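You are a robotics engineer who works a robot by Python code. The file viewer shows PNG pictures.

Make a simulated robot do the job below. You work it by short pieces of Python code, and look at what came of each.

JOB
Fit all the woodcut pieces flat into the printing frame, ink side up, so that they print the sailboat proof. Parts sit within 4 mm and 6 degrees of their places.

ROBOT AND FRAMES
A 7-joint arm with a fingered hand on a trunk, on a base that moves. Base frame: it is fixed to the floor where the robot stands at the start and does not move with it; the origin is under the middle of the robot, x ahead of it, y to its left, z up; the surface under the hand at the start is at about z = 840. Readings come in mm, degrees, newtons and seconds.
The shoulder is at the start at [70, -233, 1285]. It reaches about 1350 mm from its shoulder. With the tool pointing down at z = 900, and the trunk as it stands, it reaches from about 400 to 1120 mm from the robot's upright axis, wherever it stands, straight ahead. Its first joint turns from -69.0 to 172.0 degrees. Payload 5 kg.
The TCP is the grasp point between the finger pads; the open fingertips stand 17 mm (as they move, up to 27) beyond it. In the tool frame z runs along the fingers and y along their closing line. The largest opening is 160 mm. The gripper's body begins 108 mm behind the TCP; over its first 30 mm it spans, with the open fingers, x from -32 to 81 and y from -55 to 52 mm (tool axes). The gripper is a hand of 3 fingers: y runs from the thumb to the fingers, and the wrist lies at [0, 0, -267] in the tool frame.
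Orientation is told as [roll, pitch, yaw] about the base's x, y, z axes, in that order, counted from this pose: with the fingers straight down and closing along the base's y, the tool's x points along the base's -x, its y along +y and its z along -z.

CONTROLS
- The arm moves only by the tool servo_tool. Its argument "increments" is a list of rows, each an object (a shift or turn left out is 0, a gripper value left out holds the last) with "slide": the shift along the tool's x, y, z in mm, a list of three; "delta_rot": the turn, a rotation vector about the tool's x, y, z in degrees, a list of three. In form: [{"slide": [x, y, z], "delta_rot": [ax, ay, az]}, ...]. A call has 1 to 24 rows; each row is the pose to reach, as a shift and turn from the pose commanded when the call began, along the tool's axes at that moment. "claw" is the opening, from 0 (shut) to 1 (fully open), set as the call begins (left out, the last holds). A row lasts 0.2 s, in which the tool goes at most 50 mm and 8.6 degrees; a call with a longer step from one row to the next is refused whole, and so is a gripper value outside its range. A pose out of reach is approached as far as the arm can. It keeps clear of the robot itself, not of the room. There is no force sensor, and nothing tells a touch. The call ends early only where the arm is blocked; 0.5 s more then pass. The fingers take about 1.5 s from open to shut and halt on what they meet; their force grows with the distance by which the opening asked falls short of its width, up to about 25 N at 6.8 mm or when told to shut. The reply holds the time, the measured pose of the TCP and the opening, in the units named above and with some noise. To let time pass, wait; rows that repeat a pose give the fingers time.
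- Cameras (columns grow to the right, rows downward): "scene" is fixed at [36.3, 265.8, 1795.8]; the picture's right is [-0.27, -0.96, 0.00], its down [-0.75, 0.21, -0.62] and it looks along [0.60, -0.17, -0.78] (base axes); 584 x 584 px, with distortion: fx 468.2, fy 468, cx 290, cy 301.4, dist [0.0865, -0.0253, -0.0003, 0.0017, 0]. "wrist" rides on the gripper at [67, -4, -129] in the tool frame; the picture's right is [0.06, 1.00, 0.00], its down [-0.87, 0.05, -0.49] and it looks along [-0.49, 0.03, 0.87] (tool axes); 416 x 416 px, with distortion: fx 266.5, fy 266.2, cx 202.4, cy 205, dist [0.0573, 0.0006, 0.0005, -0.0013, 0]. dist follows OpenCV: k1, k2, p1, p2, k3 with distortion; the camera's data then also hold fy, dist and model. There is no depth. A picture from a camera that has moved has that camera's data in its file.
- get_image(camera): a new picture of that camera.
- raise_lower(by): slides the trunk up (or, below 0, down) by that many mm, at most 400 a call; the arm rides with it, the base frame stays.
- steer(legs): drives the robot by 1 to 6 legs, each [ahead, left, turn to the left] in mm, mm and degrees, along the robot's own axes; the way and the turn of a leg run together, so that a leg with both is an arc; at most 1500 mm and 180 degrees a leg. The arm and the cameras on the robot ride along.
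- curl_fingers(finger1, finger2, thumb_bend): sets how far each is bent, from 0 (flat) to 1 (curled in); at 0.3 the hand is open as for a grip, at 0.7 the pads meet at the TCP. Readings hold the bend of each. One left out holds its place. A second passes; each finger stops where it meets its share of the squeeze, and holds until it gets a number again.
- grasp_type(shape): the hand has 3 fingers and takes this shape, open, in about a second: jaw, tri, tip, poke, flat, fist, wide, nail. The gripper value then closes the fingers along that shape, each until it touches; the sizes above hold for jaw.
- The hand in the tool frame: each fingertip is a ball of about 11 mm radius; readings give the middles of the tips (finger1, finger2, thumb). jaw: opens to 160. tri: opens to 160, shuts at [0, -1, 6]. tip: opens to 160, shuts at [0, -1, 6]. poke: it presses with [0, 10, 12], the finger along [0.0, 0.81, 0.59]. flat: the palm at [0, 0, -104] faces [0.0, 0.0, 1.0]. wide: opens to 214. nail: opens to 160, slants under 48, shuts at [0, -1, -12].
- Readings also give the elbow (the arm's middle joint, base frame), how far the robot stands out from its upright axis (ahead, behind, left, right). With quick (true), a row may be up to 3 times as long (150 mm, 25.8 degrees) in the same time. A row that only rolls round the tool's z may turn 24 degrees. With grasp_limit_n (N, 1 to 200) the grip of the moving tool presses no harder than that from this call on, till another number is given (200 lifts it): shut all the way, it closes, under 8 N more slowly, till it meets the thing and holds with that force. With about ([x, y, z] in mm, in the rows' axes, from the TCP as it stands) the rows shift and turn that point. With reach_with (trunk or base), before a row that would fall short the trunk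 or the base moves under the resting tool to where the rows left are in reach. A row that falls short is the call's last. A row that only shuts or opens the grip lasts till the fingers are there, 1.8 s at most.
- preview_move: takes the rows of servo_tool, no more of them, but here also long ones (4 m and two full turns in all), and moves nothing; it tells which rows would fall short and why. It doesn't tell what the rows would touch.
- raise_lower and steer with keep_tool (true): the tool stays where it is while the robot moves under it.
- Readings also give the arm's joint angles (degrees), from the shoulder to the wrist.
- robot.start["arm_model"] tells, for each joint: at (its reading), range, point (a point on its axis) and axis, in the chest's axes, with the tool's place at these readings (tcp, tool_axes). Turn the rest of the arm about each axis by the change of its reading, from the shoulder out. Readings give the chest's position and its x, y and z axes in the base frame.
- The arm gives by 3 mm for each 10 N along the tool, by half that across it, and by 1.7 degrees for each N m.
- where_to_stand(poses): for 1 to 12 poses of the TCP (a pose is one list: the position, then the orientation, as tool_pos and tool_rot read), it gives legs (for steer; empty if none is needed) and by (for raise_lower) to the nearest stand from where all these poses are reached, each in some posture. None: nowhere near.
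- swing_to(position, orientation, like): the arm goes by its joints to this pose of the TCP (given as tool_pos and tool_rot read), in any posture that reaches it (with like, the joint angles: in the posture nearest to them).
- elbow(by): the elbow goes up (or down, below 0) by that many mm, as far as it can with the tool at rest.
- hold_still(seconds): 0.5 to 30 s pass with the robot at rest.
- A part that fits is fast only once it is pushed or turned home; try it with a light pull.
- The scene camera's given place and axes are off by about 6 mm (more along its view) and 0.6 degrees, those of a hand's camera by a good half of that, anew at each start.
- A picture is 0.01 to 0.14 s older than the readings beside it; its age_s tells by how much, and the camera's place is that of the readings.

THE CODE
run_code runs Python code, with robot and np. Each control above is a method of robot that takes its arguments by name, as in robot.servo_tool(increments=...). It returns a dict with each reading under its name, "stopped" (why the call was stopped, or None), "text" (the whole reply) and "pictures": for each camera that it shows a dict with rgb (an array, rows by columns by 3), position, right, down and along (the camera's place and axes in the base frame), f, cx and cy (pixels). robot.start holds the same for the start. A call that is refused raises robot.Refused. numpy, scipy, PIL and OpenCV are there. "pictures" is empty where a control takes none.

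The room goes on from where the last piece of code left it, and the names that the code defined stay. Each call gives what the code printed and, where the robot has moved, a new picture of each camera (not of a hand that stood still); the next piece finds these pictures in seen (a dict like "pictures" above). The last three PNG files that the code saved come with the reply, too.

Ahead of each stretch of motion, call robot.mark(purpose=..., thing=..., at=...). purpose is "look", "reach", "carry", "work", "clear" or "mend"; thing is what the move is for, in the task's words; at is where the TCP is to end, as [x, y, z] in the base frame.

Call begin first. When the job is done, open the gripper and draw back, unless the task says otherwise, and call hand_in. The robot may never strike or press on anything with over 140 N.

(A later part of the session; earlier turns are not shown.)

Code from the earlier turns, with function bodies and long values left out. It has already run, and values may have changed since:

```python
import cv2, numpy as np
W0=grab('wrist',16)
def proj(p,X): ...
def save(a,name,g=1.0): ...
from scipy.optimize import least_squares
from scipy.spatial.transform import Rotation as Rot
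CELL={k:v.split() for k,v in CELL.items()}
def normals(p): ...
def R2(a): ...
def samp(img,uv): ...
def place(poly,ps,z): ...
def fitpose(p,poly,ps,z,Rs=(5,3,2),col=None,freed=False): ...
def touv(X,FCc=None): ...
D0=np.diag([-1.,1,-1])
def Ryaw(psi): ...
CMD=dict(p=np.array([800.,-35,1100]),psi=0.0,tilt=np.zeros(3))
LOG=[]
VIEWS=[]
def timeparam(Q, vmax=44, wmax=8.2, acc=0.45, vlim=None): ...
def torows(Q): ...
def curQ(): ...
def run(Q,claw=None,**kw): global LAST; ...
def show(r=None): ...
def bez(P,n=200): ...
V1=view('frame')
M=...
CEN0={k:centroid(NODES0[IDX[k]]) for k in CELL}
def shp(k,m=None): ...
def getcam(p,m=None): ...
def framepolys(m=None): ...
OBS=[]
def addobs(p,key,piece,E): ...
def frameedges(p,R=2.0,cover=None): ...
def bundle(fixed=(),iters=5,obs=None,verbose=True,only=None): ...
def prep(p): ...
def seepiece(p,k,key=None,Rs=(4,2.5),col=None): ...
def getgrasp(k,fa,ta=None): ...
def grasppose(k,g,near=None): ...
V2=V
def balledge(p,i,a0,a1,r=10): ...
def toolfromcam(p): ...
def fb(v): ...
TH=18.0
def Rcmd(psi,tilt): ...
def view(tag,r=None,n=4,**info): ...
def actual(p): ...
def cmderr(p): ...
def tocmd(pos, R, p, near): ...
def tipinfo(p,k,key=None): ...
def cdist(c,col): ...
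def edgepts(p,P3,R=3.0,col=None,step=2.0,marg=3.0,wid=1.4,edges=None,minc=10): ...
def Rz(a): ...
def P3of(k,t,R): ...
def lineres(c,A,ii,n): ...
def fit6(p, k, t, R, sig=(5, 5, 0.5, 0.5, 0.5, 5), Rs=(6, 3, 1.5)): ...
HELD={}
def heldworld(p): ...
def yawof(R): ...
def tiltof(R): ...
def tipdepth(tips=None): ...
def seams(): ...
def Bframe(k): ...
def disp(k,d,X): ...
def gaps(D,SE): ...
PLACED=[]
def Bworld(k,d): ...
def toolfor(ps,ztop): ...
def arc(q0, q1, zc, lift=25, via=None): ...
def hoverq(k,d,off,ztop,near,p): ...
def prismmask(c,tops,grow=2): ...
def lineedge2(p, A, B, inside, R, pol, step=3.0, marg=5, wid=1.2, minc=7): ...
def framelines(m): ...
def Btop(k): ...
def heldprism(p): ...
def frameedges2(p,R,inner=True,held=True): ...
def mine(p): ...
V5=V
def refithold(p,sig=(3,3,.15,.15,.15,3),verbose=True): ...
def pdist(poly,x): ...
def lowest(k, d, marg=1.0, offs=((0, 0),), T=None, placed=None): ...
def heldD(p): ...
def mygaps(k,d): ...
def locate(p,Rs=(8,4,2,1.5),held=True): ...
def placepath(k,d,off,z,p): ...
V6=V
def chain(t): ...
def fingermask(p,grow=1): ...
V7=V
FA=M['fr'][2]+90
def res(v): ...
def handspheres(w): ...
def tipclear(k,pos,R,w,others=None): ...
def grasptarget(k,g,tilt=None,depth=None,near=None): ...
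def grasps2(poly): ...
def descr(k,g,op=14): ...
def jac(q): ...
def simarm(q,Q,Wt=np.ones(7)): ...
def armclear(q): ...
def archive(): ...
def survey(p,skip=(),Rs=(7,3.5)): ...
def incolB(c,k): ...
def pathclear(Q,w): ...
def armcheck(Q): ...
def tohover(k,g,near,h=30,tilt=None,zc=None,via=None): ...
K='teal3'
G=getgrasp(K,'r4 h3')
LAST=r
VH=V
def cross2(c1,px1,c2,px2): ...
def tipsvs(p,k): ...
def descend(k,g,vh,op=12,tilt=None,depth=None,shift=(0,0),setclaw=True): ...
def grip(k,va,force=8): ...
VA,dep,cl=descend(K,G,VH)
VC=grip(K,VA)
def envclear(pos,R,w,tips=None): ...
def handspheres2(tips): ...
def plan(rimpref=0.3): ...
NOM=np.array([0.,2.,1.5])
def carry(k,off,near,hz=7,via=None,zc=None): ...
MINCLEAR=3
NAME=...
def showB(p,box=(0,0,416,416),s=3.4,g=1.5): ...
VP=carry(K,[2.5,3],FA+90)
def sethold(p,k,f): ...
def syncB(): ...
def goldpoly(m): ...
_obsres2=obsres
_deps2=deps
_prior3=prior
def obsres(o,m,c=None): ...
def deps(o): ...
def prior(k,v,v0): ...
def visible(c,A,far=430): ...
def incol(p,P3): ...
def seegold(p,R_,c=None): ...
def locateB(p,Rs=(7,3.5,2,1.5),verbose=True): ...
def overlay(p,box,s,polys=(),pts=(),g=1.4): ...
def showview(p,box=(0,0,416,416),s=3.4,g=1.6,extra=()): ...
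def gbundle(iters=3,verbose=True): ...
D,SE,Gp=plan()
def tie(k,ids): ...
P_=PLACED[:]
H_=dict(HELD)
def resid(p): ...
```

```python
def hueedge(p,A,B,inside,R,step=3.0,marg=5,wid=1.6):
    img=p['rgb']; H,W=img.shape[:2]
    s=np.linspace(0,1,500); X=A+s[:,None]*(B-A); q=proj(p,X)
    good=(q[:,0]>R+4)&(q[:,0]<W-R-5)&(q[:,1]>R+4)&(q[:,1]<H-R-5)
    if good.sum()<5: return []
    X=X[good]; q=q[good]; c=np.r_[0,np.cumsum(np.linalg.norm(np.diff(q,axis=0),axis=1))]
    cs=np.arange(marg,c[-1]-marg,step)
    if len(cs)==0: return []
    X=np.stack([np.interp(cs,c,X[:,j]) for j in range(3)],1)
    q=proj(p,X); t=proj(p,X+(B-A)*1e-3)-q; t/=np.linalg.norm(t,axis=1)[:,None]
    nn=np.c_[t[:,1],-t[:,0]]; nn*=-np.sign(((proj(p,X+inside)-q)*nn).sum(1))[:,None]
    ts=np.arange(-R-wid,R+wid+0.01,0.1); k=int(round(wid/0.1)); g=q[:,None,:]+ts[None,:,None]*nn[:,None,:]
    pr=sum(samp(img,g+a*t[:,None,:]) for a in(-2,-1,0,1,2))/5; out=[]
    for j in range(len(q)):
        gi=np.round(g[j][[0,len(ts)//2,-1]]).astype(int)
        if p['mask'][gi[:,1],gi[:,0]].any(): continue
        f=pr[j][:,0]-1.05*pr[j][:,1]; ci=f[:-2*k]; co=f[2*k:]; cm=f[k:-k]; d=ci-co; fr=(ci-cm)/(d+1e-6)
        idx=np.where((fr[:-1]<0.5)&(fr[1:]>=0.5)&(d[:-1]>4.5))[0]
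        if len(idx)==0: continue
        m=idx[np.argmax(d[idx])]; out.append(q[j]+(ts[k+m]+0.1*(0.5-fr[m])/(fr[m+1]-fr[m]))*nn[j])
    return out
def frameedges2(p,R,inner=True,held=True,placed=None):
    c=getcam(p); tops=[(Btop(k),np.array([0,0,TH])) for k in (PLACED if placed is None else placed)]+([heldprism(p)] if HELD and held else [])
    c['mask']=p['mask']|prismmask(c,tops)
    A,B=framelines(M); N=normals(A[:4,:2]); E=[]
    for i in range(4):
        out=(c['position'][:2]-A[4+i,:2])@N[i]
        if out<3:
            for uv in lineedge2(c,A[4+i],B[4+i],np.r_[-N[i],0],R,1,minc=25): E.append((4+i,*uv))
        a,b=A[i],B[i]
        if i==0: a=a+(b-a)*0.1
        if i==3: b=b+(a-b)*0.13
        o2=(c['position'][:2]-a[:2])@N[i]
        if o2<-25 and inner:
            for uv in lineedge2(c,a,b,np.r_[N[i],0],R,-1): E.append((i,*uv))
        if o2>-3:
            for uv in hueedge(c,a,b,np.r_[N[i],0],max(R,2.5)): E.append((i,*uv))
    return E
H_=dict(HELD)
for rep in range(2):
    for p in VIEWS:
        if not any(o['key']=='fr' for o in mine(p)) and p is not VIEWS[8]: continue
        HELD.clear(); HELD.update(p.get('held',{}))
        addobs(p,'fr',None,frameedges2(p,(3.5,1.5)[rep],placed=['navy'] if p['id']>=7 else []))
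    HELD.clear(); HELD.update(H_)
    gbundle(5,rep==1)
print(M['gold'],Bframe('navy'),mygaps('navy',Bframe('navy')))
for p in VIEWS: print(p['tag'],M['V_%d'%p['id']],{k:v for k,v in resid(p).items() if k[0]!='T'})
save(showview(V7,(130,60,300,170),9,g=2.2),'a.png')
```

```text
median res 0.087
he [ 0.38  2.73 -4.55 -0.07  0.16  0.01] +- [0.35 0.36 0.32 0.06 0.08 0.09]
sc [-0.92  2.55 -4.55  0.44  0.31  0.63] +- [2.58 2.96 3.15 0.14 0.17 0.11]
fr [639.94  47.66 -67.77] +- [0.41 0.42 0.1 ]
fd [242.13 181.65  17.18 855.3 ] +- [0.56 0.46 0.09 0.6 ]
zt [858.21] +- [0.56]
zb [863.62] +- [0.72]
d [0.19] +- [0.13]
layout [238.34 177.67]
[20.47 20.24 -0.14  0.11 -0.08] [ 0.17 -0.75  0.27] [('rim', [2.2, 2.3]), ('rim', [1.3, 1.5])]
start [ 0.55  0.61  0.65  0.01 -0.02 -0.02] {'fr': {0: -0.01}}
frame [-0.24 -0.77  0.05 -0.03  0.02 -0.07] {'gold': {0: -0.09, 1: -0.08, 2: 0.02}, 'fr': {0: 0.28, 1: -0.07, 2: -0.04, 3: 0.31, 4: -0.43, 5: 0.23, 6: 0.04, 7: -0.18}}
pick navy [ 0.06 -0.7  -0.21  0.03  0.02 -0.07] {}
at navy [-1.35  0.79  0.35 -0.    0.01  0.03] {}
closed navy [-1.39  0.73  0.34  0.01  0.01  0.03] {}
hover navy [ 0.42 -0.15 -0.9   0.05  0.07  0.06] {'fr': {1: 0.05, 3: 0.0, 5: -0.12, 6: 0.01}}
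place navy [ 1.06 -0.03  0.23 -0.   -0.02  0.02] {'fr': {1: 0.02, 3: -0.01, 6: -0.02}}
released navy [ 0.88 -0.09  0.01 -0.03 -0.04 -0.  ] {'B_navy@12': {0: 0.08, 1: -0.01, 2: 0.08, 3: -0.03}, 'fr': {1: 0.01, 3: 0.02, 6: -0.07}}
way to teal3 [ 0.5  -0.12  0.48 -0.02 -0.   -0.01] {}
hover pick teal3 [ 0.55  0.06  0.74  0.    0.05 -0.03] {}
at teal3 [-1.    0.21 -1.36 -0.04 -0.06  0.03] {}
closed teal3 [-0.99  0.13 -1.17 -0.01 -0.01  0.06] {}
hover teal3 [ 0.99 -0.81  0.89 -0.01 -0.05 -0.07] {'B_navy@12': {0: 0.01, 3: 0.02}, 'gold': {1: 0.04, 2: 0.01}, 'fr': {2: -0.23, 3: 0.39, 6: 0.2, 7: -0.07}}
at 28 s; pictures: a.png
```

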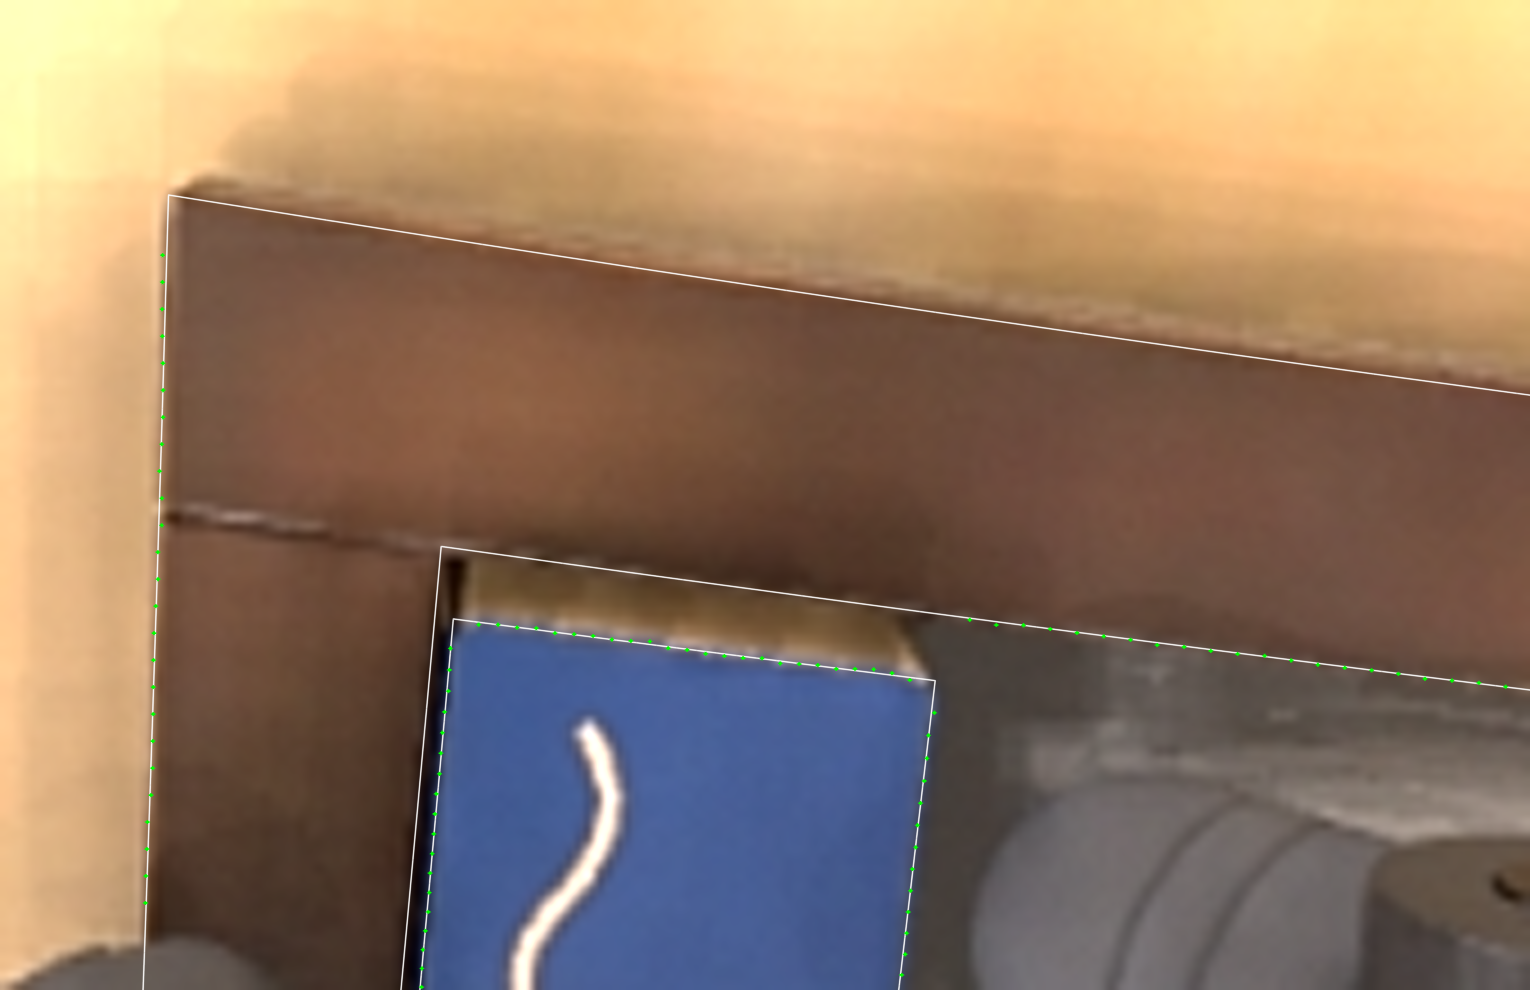

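```python
def lower(k,vp,off,d=None,marg=1.0,dz=0):
    if d is None: d=plan()[0][k]
    z,why=lowest(k,d,marg,offs=((0,0),tuple(off))); z+=dz
    print('target',d,mygaps(k,d),'release height %.1f (%s)'%(z-M['zb'][0],why))
    Q,pos=placepath(k,d,off,z,vp); r=run(Q)
    V=view('place '+k); M['V_%d'%V['id']][:]=M['V_%d'%vp['id']]; refithold(V); locateB(V,(4,2.5,1.5)); refithold(V,verbose=False)
    dd=heldD(V); print('t',r['t'],'held',dd,mygaps(k,dd[0]),'cmd err',cmderr(V)[0])
    return V,d,z
def nudge(k,v,d,z=None):
    z=heldworld(v)[0][2] if z is None else z
    q,pos=hoverq(k,d,[0,0],z,CMD['psi'],v); q0=curQ(); r=run(np.array([q0+0.7*(q-q0),q]))
    V=view('place '+k); M['V_%d'%V['id']][:]=M['V_%d'%v['id']]; refithold(V); locateB(V,(3,2,1.5)); refithold(V,verbose=False)
    dd=heldD(V); print('t',r['t'],'held',dd,mygaps(k,dd[0])); return V
def afterrelease(k,v):
    M['B_'+k]=Bworld(k,heldD(v)[0]); b0=M['B_'+k].copy(); HELD.clear()
    V=view('released '+k); M['V_%d'%V['id']][:]=M['V_%d'%v['id']]
    ps,_,_,_=fitpose(getcam(V),shp(k),M['B_'+k],M['zb'][0],(5,3)); M['B_'+k]=ps; PLACED.append(k)
    locateB(V,(3,2,1.5)); ps=M['B_'+k]
    f=fit6(V,k,np.r_[ps[:2],M['zb'][0]],Rz(ps[2]),sig=(3,3,4,5,5,5),Rs=(3,2,1.5))
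    print('flatness: dz %.1f+-%.1f tilt'%(f['v'][2],f['sd'][2]),f['v'][3:5],'+-',f['sd'][3:5],f['cnt'],'res %.2f'%f['res'])
    print(k,'lies at',Bframe(k),'shift on release',Bframe(k)-np.r_[(b0[:2]-M['fr'][:2])@R2(M['fr'][2])-CEN0[k],b0[2]-M['fr'][2]],mygaps(k,Bframe(k)))
    return V
def release(k,v,g,op=9):
    robot.mark(purpose='clear',thing=NAME[k],at=LAST['tool_pos'])
    r=run(curQ()[None],claw=(g['w']+op)/160)
    return afterrelease(k,v)
locateB(VP,(2,1.5)); refithold(VP)
VL,d,z=lower(K,VP,[2,2.5]); save(showB(VL),'a.png')
```

```text
view corr [ 0.99 -0.81  0.89 -0.01 -0.05 -0.07] sd [0.11 0.06 0.16] seen 1 moved {} res 0.13
in hand: change [-0.07  0.18 -0.02 -0.   -0.02 -0.01] cnt [28 19 21 25] res 0.06
target [-0.79 -0.78  0.2 ] [('navy', [0.4, 0.4]), ('rim', [1.2, 1.3])] release height 12.7 (navy)
in hand: change [ 0.35  0.12  0.08  0.03  0.   -0.04] cnt [28 19 25 26] res 0.08
view corr [ 0.54 -0.69 -0.69  0.01  0.01  0.08] sd [0.19 0.17 0.25] seen 1 moved {} res 0.12
t 29.7 held (array([-1.03, -1.84,  0.37]), np.float64(14.643989089114939), np.float64(0.40211587124292686)) [('navy', [-0.7, -0.8]), ('rim', [1.0, 1.2])] cmd err [-0.1   1.92  2.  ]
at 30 s; pictures: scene, wrist, a.png
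```

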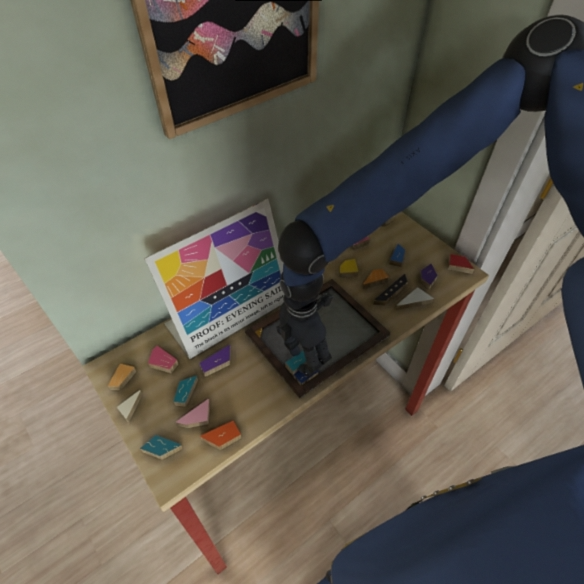

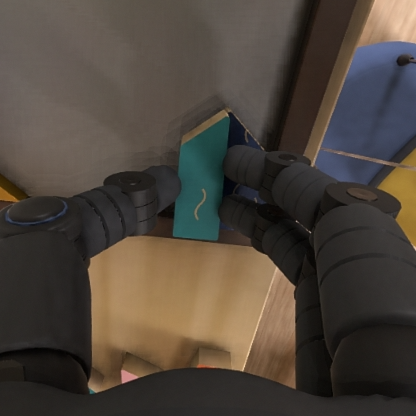

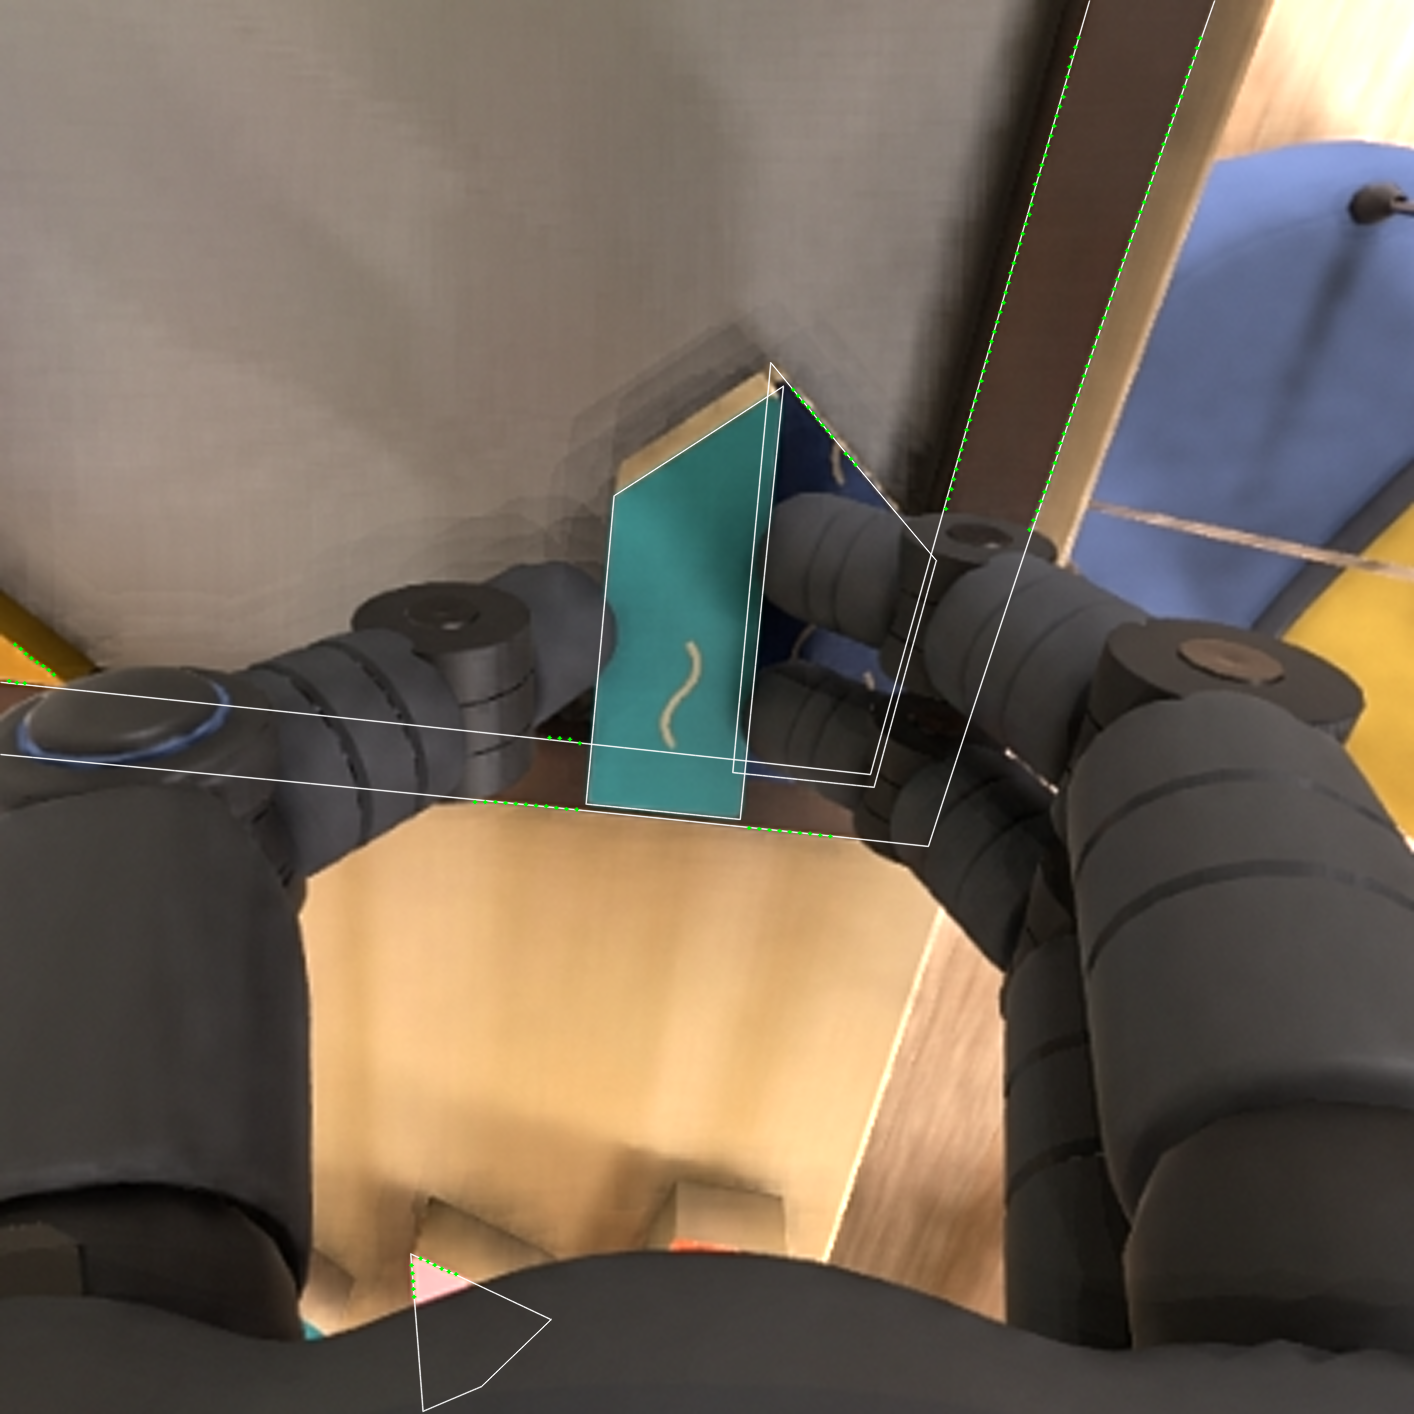

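```python
VR=release(K,VL,G); show(); print(cmderr(VR)); save(showB(VR),'a.png')
```

```text
view corr [ 0.41 -0.58 -0.99  0.01  0.01  0.05] sd [0.16 0.15 0.27] seen 2 moved {'navy': [-0.6, 0.1, 0.0]} res 0.14
flatness: dz 0.8+-0.6 tilt [ 0.19 -0.01] +- [0.69 0.9 ] [41 18 52 22] res 0.09
teal3 lies at [ 0.21 -0.04 -1.35] shift on release [ 1.24  1.8  -1.72] [('navy', [0.2, 2.5]), ('rim', [2.6, 1.9])]
t 30.8 pos [565.7, 107.0, 882.5] err [-0.53  0.91  1.75] [-0.22  0.39  0.1 ] w 38.5 tips [[15.3, 30.2, 6.6], [-15.0, 29.7, 6.2], [0.2, -29.5, 4.2]] 
  q [109.0, 5.7, -116.7, 116.9, -60.7, 6.3, -7.9] elbow uv [ 268.19 -144.11] 1452.6 chest [4.4, -2.2, 1285.7]
(array([-0.67,  2.28,  1.47]), array([-0.12,  0.43,  0.15]))
at 31 s; pictures: scene, wrist, a.png
```

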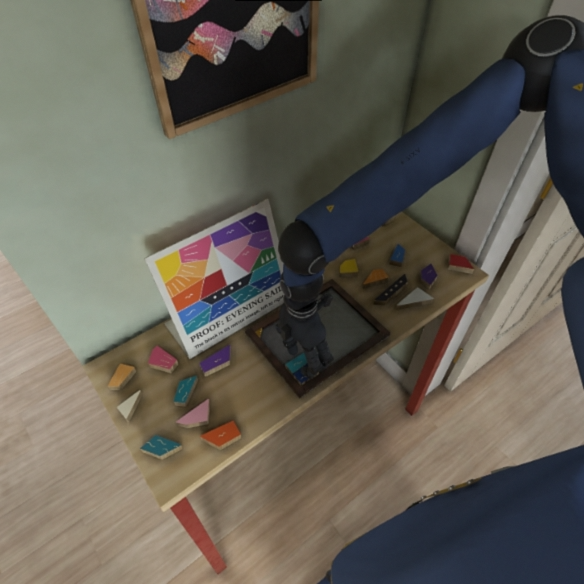

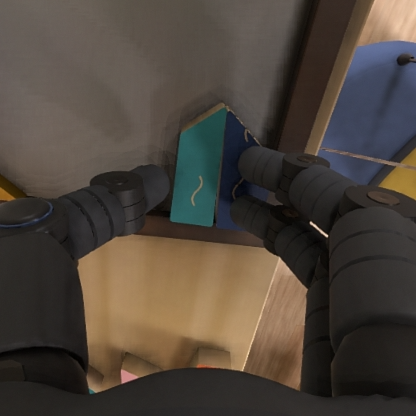

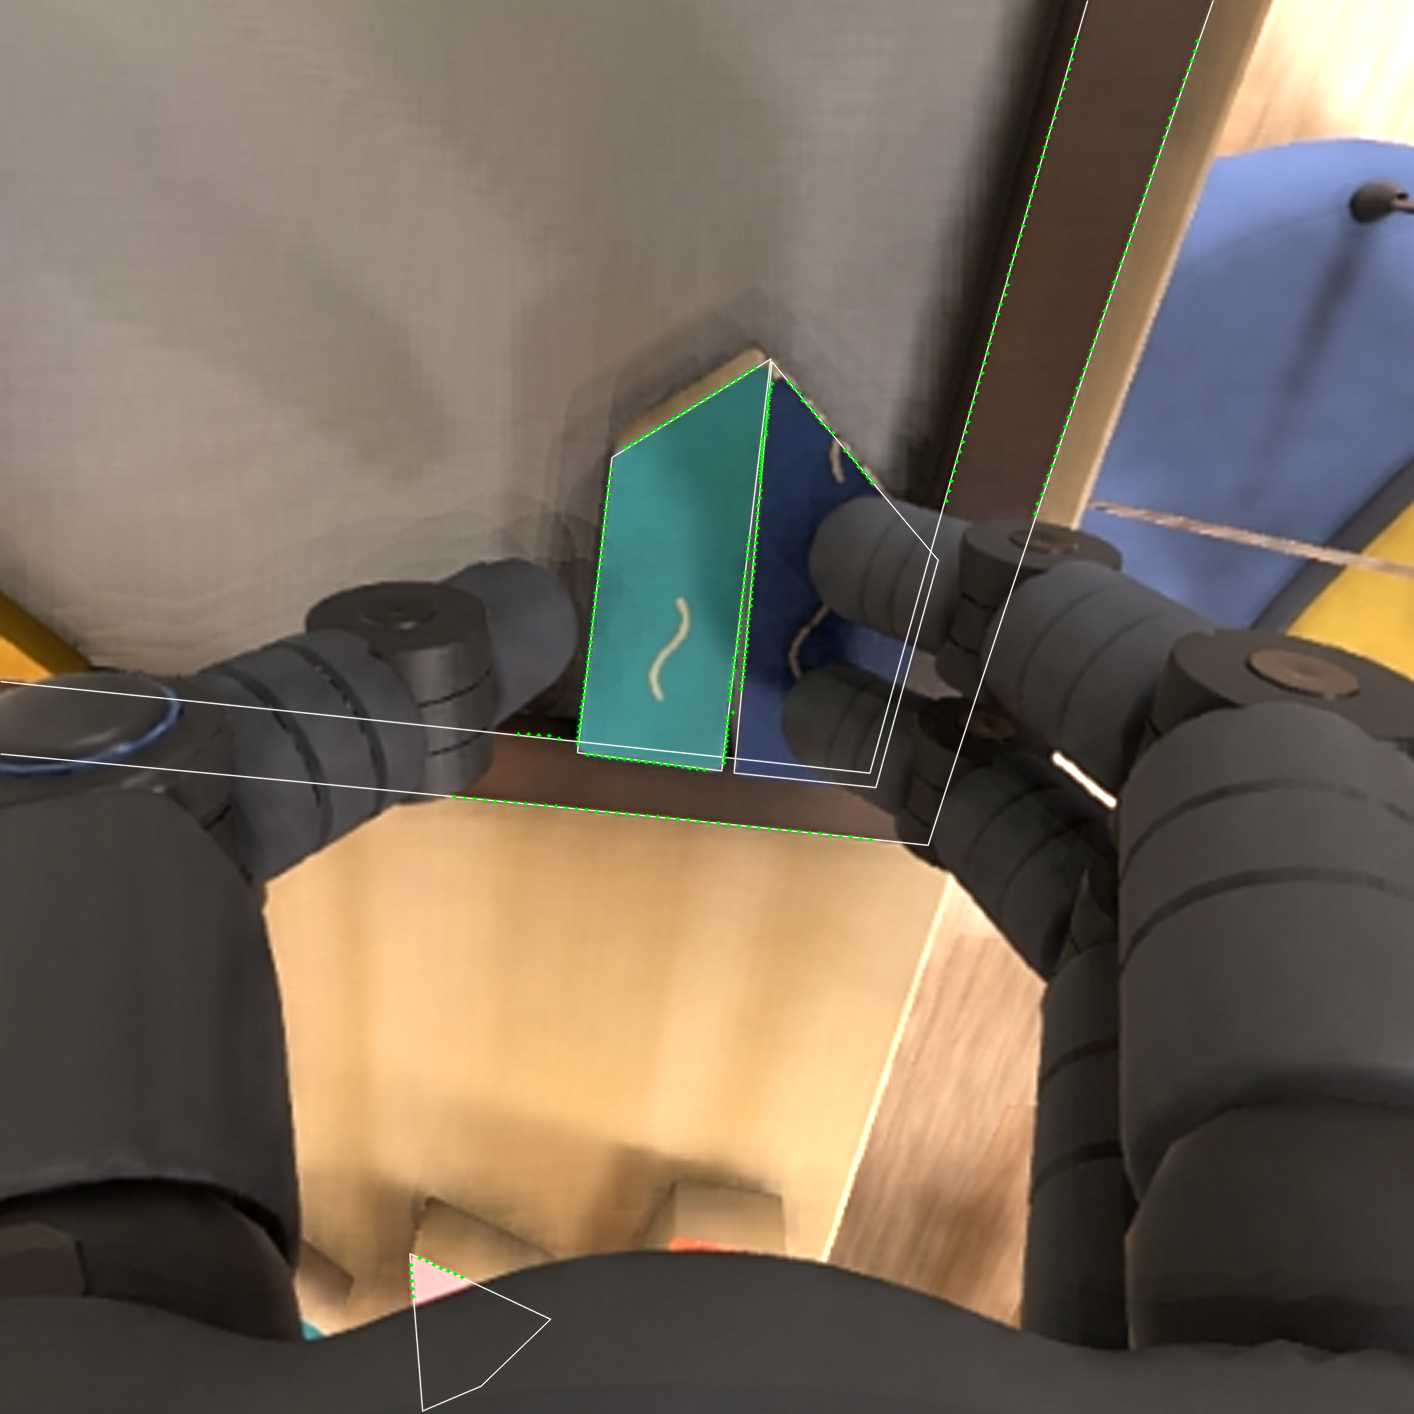

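```python
def ideal(k): return np.array([-0.65+0.003*CEN0[k][0],-0.75+0.004*CEN0[k][1],0.])
def plan(): return {k:ideal(k) for k in CELL},None,None
def sep(A,B):
    s=max(max(((B-a)@n).min() for a,n in zip(A,normals(A))),max(((A-b)@n).min() for b,n in zip(B,normals(B))))
    return s
def inframe(k,d): return shp(k)@R2(d[2]).T+CEN0[k]+d[:2]
def rimgap(A):
    h=M['fd'][:2]/2; g=(h-np.abs(A)).min(); a,b=M['gold'][:2]; n=np.array([b,-a])/np.hypot(a,b)
    return min(g,((A-[-h[0]+a,h[1]])@n).min())
def clearance(k,d,rim):
    A=inframe(k,d); c=[sep(A,inframe(n,Bframe(n))) for n in PLACED if np.linalg.norm(CEN0[n]-CEN0[k])<130]
    return min(c+([rimgap(A)] if rim else [9]))
def approach(k,d=None,want=2.3,rim=None):
    d=ideal(k) if d is None else d
    if rim is None: rim=lowest(k,d)[0]-TH<M['fd'][3]+1.2
    best=None
    for r_ in np.arange(1,12.1,.5):
        for a in np.arange(0,360,10):
            o=r_*np.array([np.cos(np.radians(a)),np.sin(np.radians(a))]); c=clearance(k,d+np.r_[o,0],rim); sc=min(c,want)-0.06*r_
            if best is None or sc>best[0]: best=(sc,o,c)
        if best[2]>=want: break
    print('approach offset',best[1],'clearance %.1f'%best[2],'with rim' if rim else 'over rim'); return best[1]
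ERRS=[np.array([0.3,2.0,2.1]),np.array([-0.3,2.1,1.8])]
def placepath(k,d,off,z,p):
    q0=curQ(); e=cmderr(p)[0]; fix=np.r_[(e-np.mean(ERRS[-8:],0))*[.5,.5,.7],0,0,0,0]
    qa,_=hoverq(k,d,off,z,q0[3],p); qb,pos=hoverq(k,d,[0,0],z,q0[3],p); qa=qa+fix; qb=qb+fix
    qu=qa.copy(); qu[2]=q0[2]-0.2*(q0[2]-qa[2])
    A=timeparam(bez([q0,qu,qu,qa]),vmax=7,acc=.6); n=max(2,int(np.ceil(np.linalg.norm(off)/2.2)))
    s=np.linspace(0,1,n+1)[1:]; s=1-(1-s)**1.4
    return np.r_[A,qa+s[:,None]*(qb-qa)],pos
def gopick(k,g,near,tilt=None,via=None,zc=None,h=30):
    Q,pos=tohover(k,g,near,tilt=tilt,via=via,zc=zc,h=h); w=LAST['grip_width']
    pc=pathclear(Q,w); print(len(Q),'rows; clear',pc,'phi %.0f'%(Q[-1,3]-FA)); assert pc[0]>MINCLEAR
    if len(Q)<=24:
        tx=robot.preview_move(increments=torows(Q))['text']; assert tx.startswith('every row'),tx
    robot.mark(purpose='reach',thing=NAME[k],at=pos.tolist())
    r=run(Q); show()
    V=view('hover pick '+k); ks=survey(V); print(ks,M['V_%d'%V['id']],cmderr(V)[0]); assert k in ks
    return V
def pick(k,g,near,op=13,**kw):
    global VH,VA,VC
    VH=gopick(k,g,near,**kw)
    VA,dep,cl=descend(k,g,VH,op=op,tilt=kw.get('tilt'))
    assert dep.min()>-1.0 and dep.max()<5.5 and cl.min()>0.5
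    VC=grip(k,VA); save(showview(VC,extra=[P3of(k,*heldworld(VC))]),'a.png')
K='teal2'; G=getgrasp(K,'b3 b2'); pick(K,G,FA+200)
```

```text
17 rows; clear (123.3, 'stand') phi 213
t 35.0 pos [451.6, 435.5, 895.2] err [-1.18  3.53  4.39] [-0.03  0.14  0.17] w 35.9 tips [[14.8, 27.8, 6.4], [-14.8, 27.1, 7.4], [0.2, -29.5, 4.2]] 
  q [92.4, -23.7, -95.2, 88.8, -83.9, 2.2, -123.1] elbow uv [ -8.9  -74.57] 1301.8 chest [5.5, 0.9, 1284.2]
['redor', 'teal1', 'teal2'] [-0.01 -0.54 -1.    0.09  0.05 -0.06] [-1.43  2.08  3.84]
clear (145.1, 'stand') (11.6, 'lpink')
t 36.9 w 49.0 err [-0.91 -0.48  2.43] depth [3.91 4.09 2.86] side gaps [8.22 7.12 6.67]
w 32.4 piece moved [ 0.15 -0.22  0.13  0.13 -0.19 -0.07] cnt [24 27 16 30] res 0.07 tips in piece [[10.1, -25.4, -4.1], [-19.6, -25.7, -4.2], [-5.3, 27.8, -3.1]] ['redor', 'teal1']
at 38 s; pictures: scene, wrist, a.png
```

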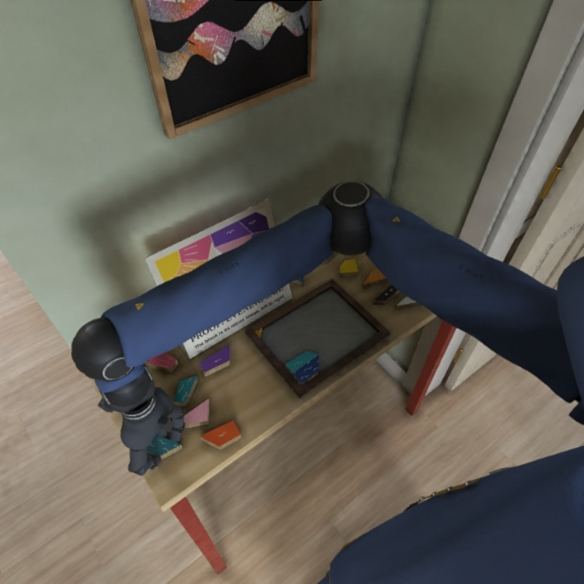

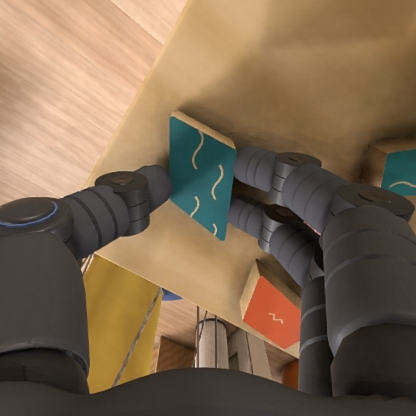

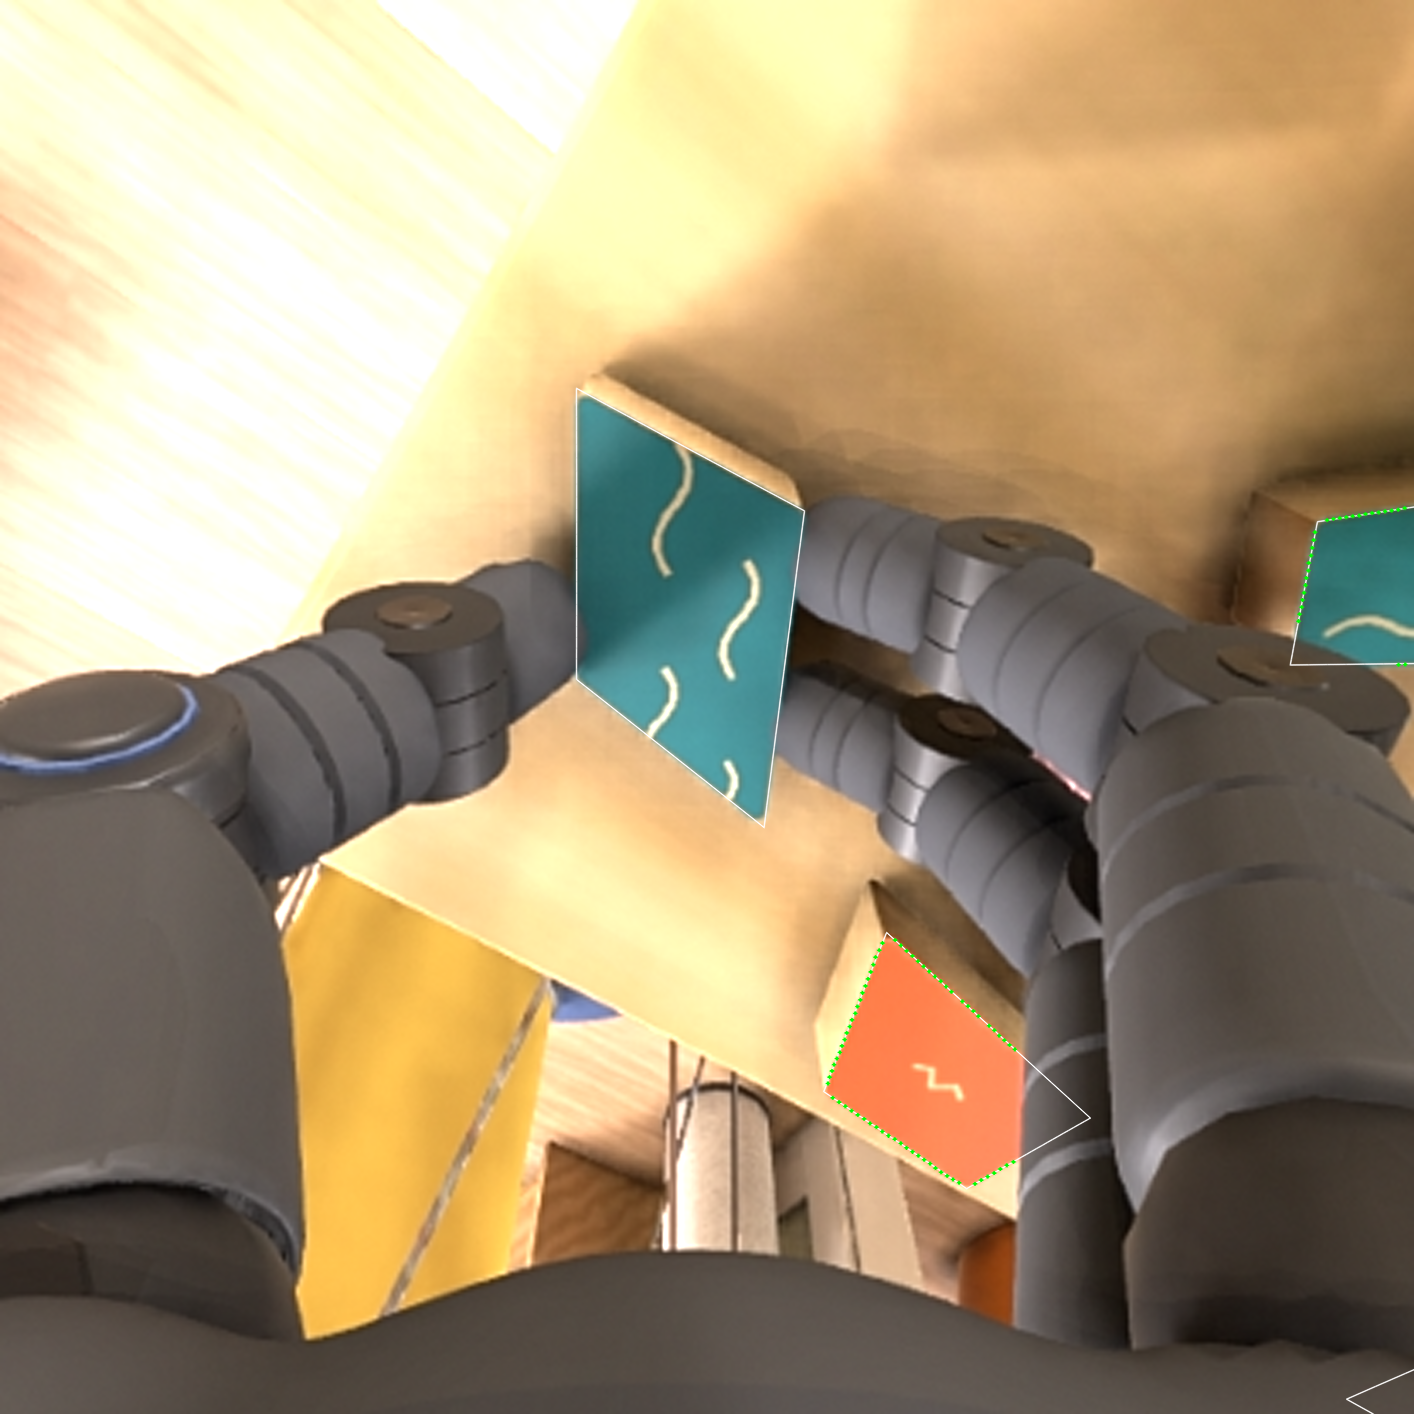

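```python
def descend(k,g,vh,op=12,tilt=None,depth=None,shift=(0,0),setclaw=True):
    pos,R,psi=grasptarget(k,g,tilt=tilt,depth=depth); pos=pos+R@np.r_[shift,0]; q1=tocmd(pos,R,vh,psi); q0=curQ()
    q1[2]+=0.6*(cmderr(vh)[0][2]-1.3)
    qm=q1.copy(); qm[2]+=0.75*(q0[2]-q1[2])
    print('clear',envclear(pos,R,g['w']+op),tipclear(k,pos,R,g['w']+op))
    Q=timeparam(bez([q0,qm,qm,qm,q1]),vmax=13,acc=.6)
    want=g['w']+op+1.0
    r=run(Q,claw=want/160 if setclaw and abs(want-1-LAST['grip_width'])>3.0 else None)
    V=view('at '+k); M['V_%d'%V['id']][:]=M['V_%d'%vh['id']]; survey(V,Rs=(6,3))
    dep,cl=tipsvs(V,k); print('t',r['t'],'w',r['grip_width'],'err',R.T@(actual(V)[0]-pos),'depth',dep,'side gaps',cl,'cmd err',cmderr(V)[0])
    return V,dep,cl
def put(k,near,**kw):
    global VP,VL,d,z,OFF
    OFF=approach(k); VP=carry(k,OFF,near,**kw)
    assert np.linalg.norm(heldD(VP)[0][:2]-ideal(k)[:2]-OFF)<5
    OFF=approach(k); VL,d,z=lower(k,VP,OFF); ERRS.append(cmderr(VL)[0]); save(showB(VL),'b.png')
put(K,FA+90)
```

```text
approach offset [4.7  1.71] clearance 2.4 with rim
18 rows; clear (138.6, 'stand') phi 90.04045948859863
t 42.5 pos [561.4, 48.7, 891.6] err [-2.37  3.58  2.5 ] [-0.01  0.12 -0.04] w 31.9 tips [[15.0, 25.3, 6.4], [-14.7, 25.7, 6.1], [0.4, -28.0, 4.9]] 
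  q [103.9, 14.9, -110.0, 121.8, -69.5, 2.5, -7.0] elbow uv [ 351.88 -175.39] 1402.3 chest [6.4, -2.3, 1284.6]
in hand: change [ 0.03 -0.11  0.06  0.03  0.02 -0.01] cnt [24 21 16 32] res 0.07
view corr [-0.6  -0.31 -0.01 -0.01 -0.06  0.02] sd [0.25 0.4  0.45] seen 2 moved {'navy': [-0.8, 0.3, -0.2]} res 0.11
held (array([ 0.79, -0.66, -0.13]), np.float64(26.068205446369006), np.float64(0.056221956593187676)) cmd err [-2.47  4.56  2.48]
approach offset [4.7  1.71] clearance 2.5 with rim
target [-0.73 -1.04  0.  ] [('rim', [1.1, 1.1]), ('navy', [-0.1, 0.0])] release height 7.8 (teal3)
in hand: change [0.25 0.09 0.13 0.04 0.06 0.02] cnt [23 24 18 32] res 0.14
view corr [-0.26 -0.35 -0.29 -0.02 -0.11  0.02] sd [0.24 0.37 0.38] seen 2 moved {} res 0.14
t 44.2 held (array([ 0.81, -1.11,  0.08]), np.float64(8.420614876649779), np.float64(0.3453748650544726)) [('rim', [1.0, 1.1]), ('navy', [1.3, 1.4])] cmd err [-0.98  1.79  2.49]
at 44 s; pictures: scene, wrist, b.png
```

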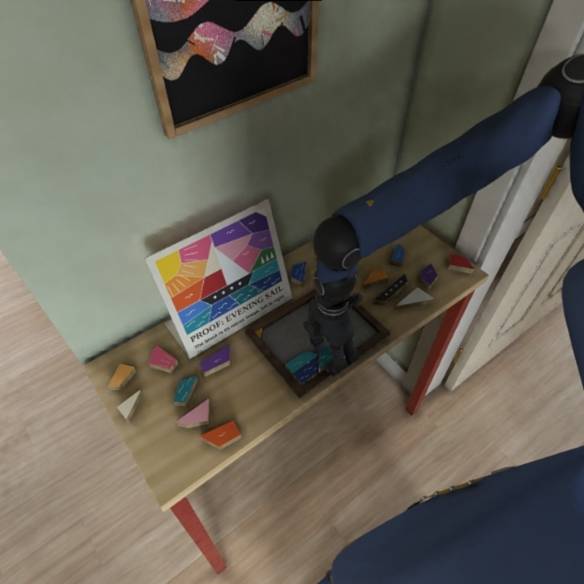

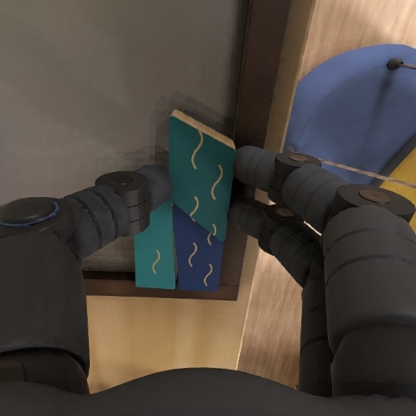

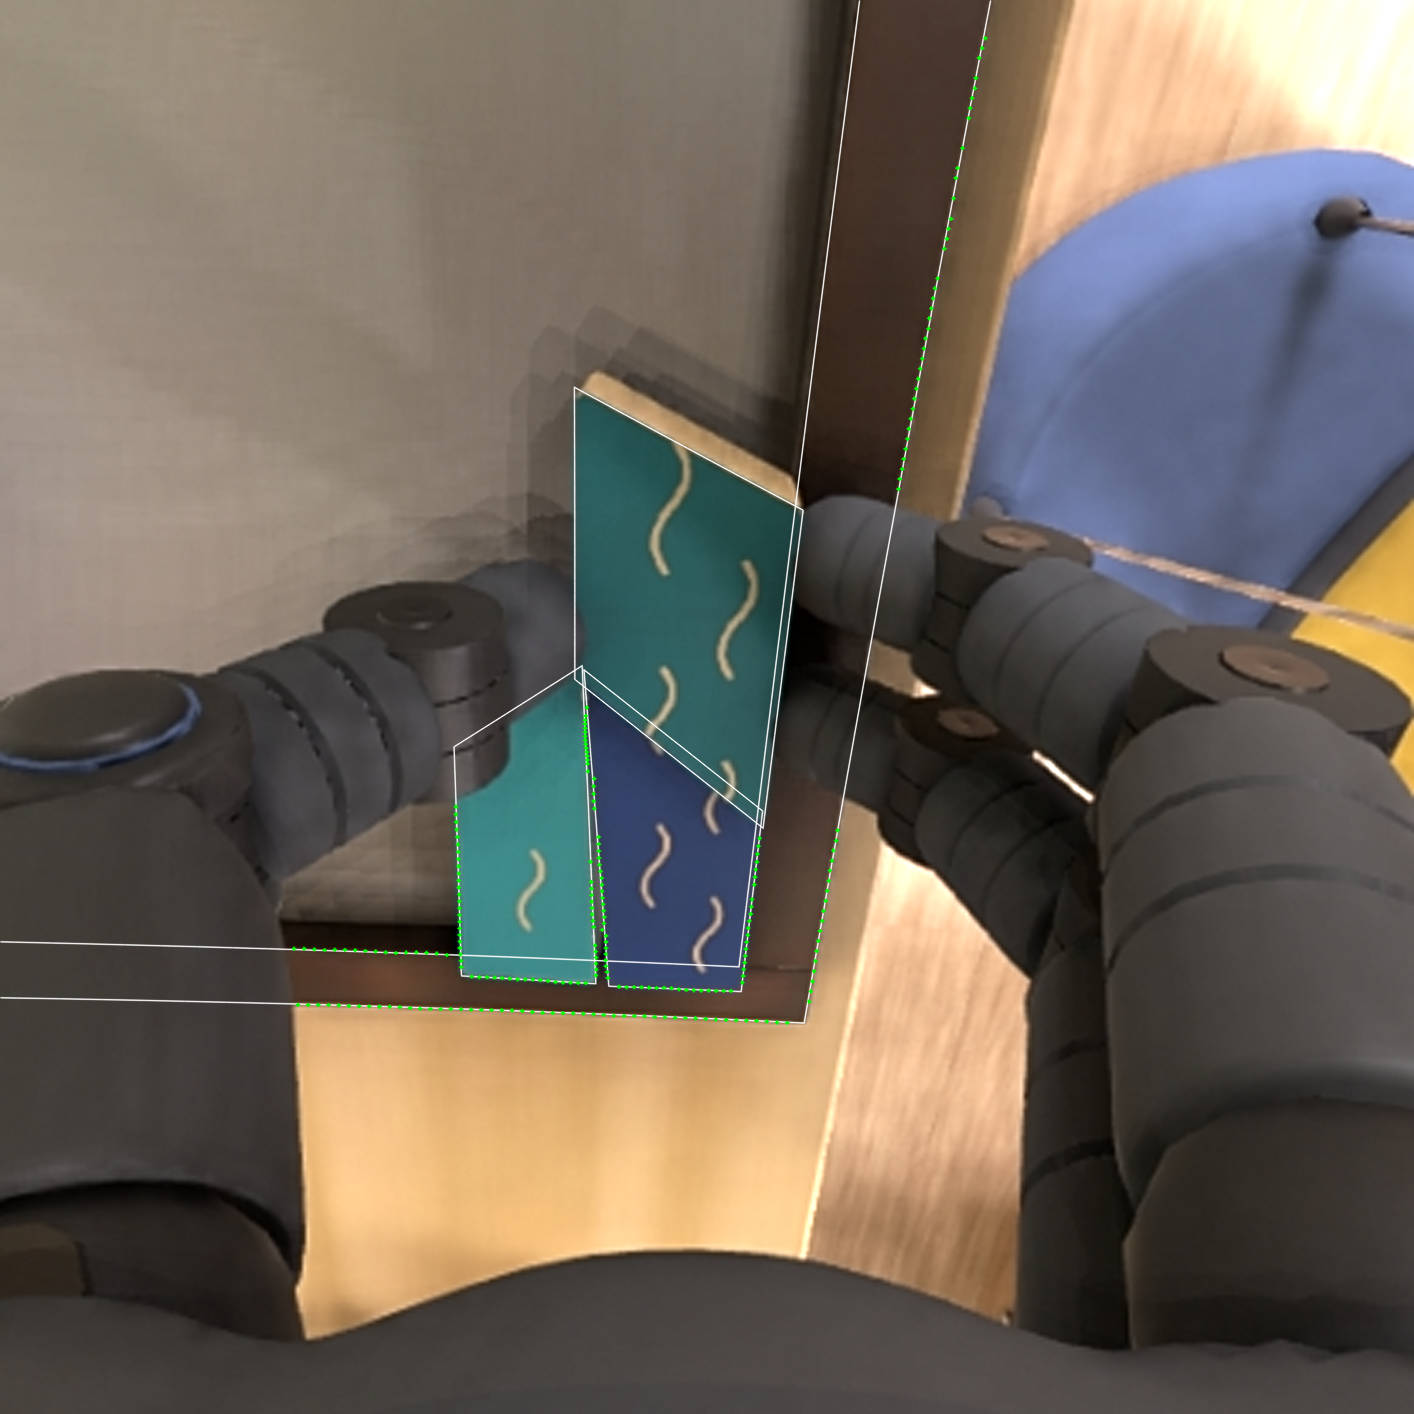

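```python
VR=release(K,VL,G,op=7); print(cmderr(VR)[0]); save(showB(VR),'a.png')
for k in PLACED: print(k,Bframe(k))
K='blue'; G=getgrasp(K,'b2 b1')
for tl in([0,0,0],[3,0,0],[-3,0,0],[0,6,0],[0,-6,0],[-3,6,0],[-3,-6,0]):
    pos,R,psi=grasptarget(K,G,tilt=tl,near=FA+130); print(tl,envclear(pos,R,G['w']+10))
for sh in(-10,-15,-20,10):
    pos,R,psi=grasptarget(K,G,near=FA+130); w=G['w']+10
    tips=np.array([[15,w/2+10+sh,6],[-15,w/2+10+sh,6],[0,-w/2-12+sh,5]]); print(sh,envclear(pos-R[:,1]*sh,R,0,tips))
for sx in(-8,-4,4,8):
    pos,R,psi=grasptarget(K,G,near=FA+130); print('x',sx,envclear(pos+R[:,0]*sx,R,G['w']+10))
print([(l['r']['bend'][0],l['r']['grip_width'],np.round(np.mean([l['r']['fingertips'][0][1],l['r']['fingertips'][1][1]]),1),l['r']['fingertips'][2][1]) for l in LOG])
```

```text
view corr [-0.38 -0.36 -0.48 -0.02 -0.11  0.03] sd [0.14 0.2  0.24] seen 3 moved {'teal3': [0.0, 0.0, 0.4]} res 0.15
flatness: dz 0.8+-0.4 tilt [-1.97 -0.31] +- [0.59 0.79] [37 21 42 30] res 0.10
teal2 lies at [ 0.55 -0.27  0.98] shift on release [-0.26  0.84  0.9 ] [('rim', [1.2, 2.2]), ('navy', [1.4, 0.9])]
[-1.11  2.24  2.35]
navy [-1.28 -1.89  0.39]
teal3 [-0.13 -0.6  -1.18]
teal2 [ 0.55 -0.27  0.98]
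[0, 0, 0] (-2.6, 'stand')
[3, 0, 0] (-0.3, 'stand')
[-3, 0, 0] (-4.9, 'stand')
[0, 6, 0] (-7.2, 'stand')
[0, -6, 0] (2.0, 'stand')
[-3, 6, 0] (-9.3, 'stand')
[-3, -6, 0] (-0.4, 'stand')
-10 (2.7, 'stand')
-15 (5.4, 'stand')
-20 (8.0, 'stand')
10 (-8.0, 'stand')
x -8 (-8.3, 'stand')
x -4 (-5.5, 'stand')
x 4 (0.2, 'stand')
x 8 (3.1, 'stand')
[(0.3, 160.1, np.float64(89.6), -92.8), (0.59, 49.9, np.float64(31.6), -38.3), (0.58, 48.5, np.float64(35.3), -36.5), (0.63, 28.2, np.float64(23.9), -25.8), (0.63, 28.0, np.float64(23.9), -25.8), (0.63, 28.1, np.float64(23.9), -24.4), (0.6, 38.2, np.float64(29.5), -30.6), (0.6, 38.4, np.float64(30.2), -31.8), (0.6, 38.4, np.float64(30.2), -31.8), (0.6, 38.4, np.float64(30.2), -31.8), (0.6, 38.4, np.float64(30.2), -31.8), (0.64, 22.0, np.float64(21.6), -23.1), (0.65, 22.0, np.float64(21.0), -23.1), (0.65, 22.2, np.float64(21.0), -23.1), (0.6, 38.5, np.float64(30.0), -29.5), (0.61, 35.9, np.float64(27.4), -29.5), (0.58, 49.0, np.float64(35.0), -36.4), (0.62, 32.4, np.float64(25.5), -27.9), (0.62, 31.9, np.float64(25.5), -28.0), (0.63, 32.3, np.float64(25.5), -28.0), (0.61, 41.3, np.float64(28.8), -33.2)]
at 46 s; pictures: scene, wrist, a.png
```

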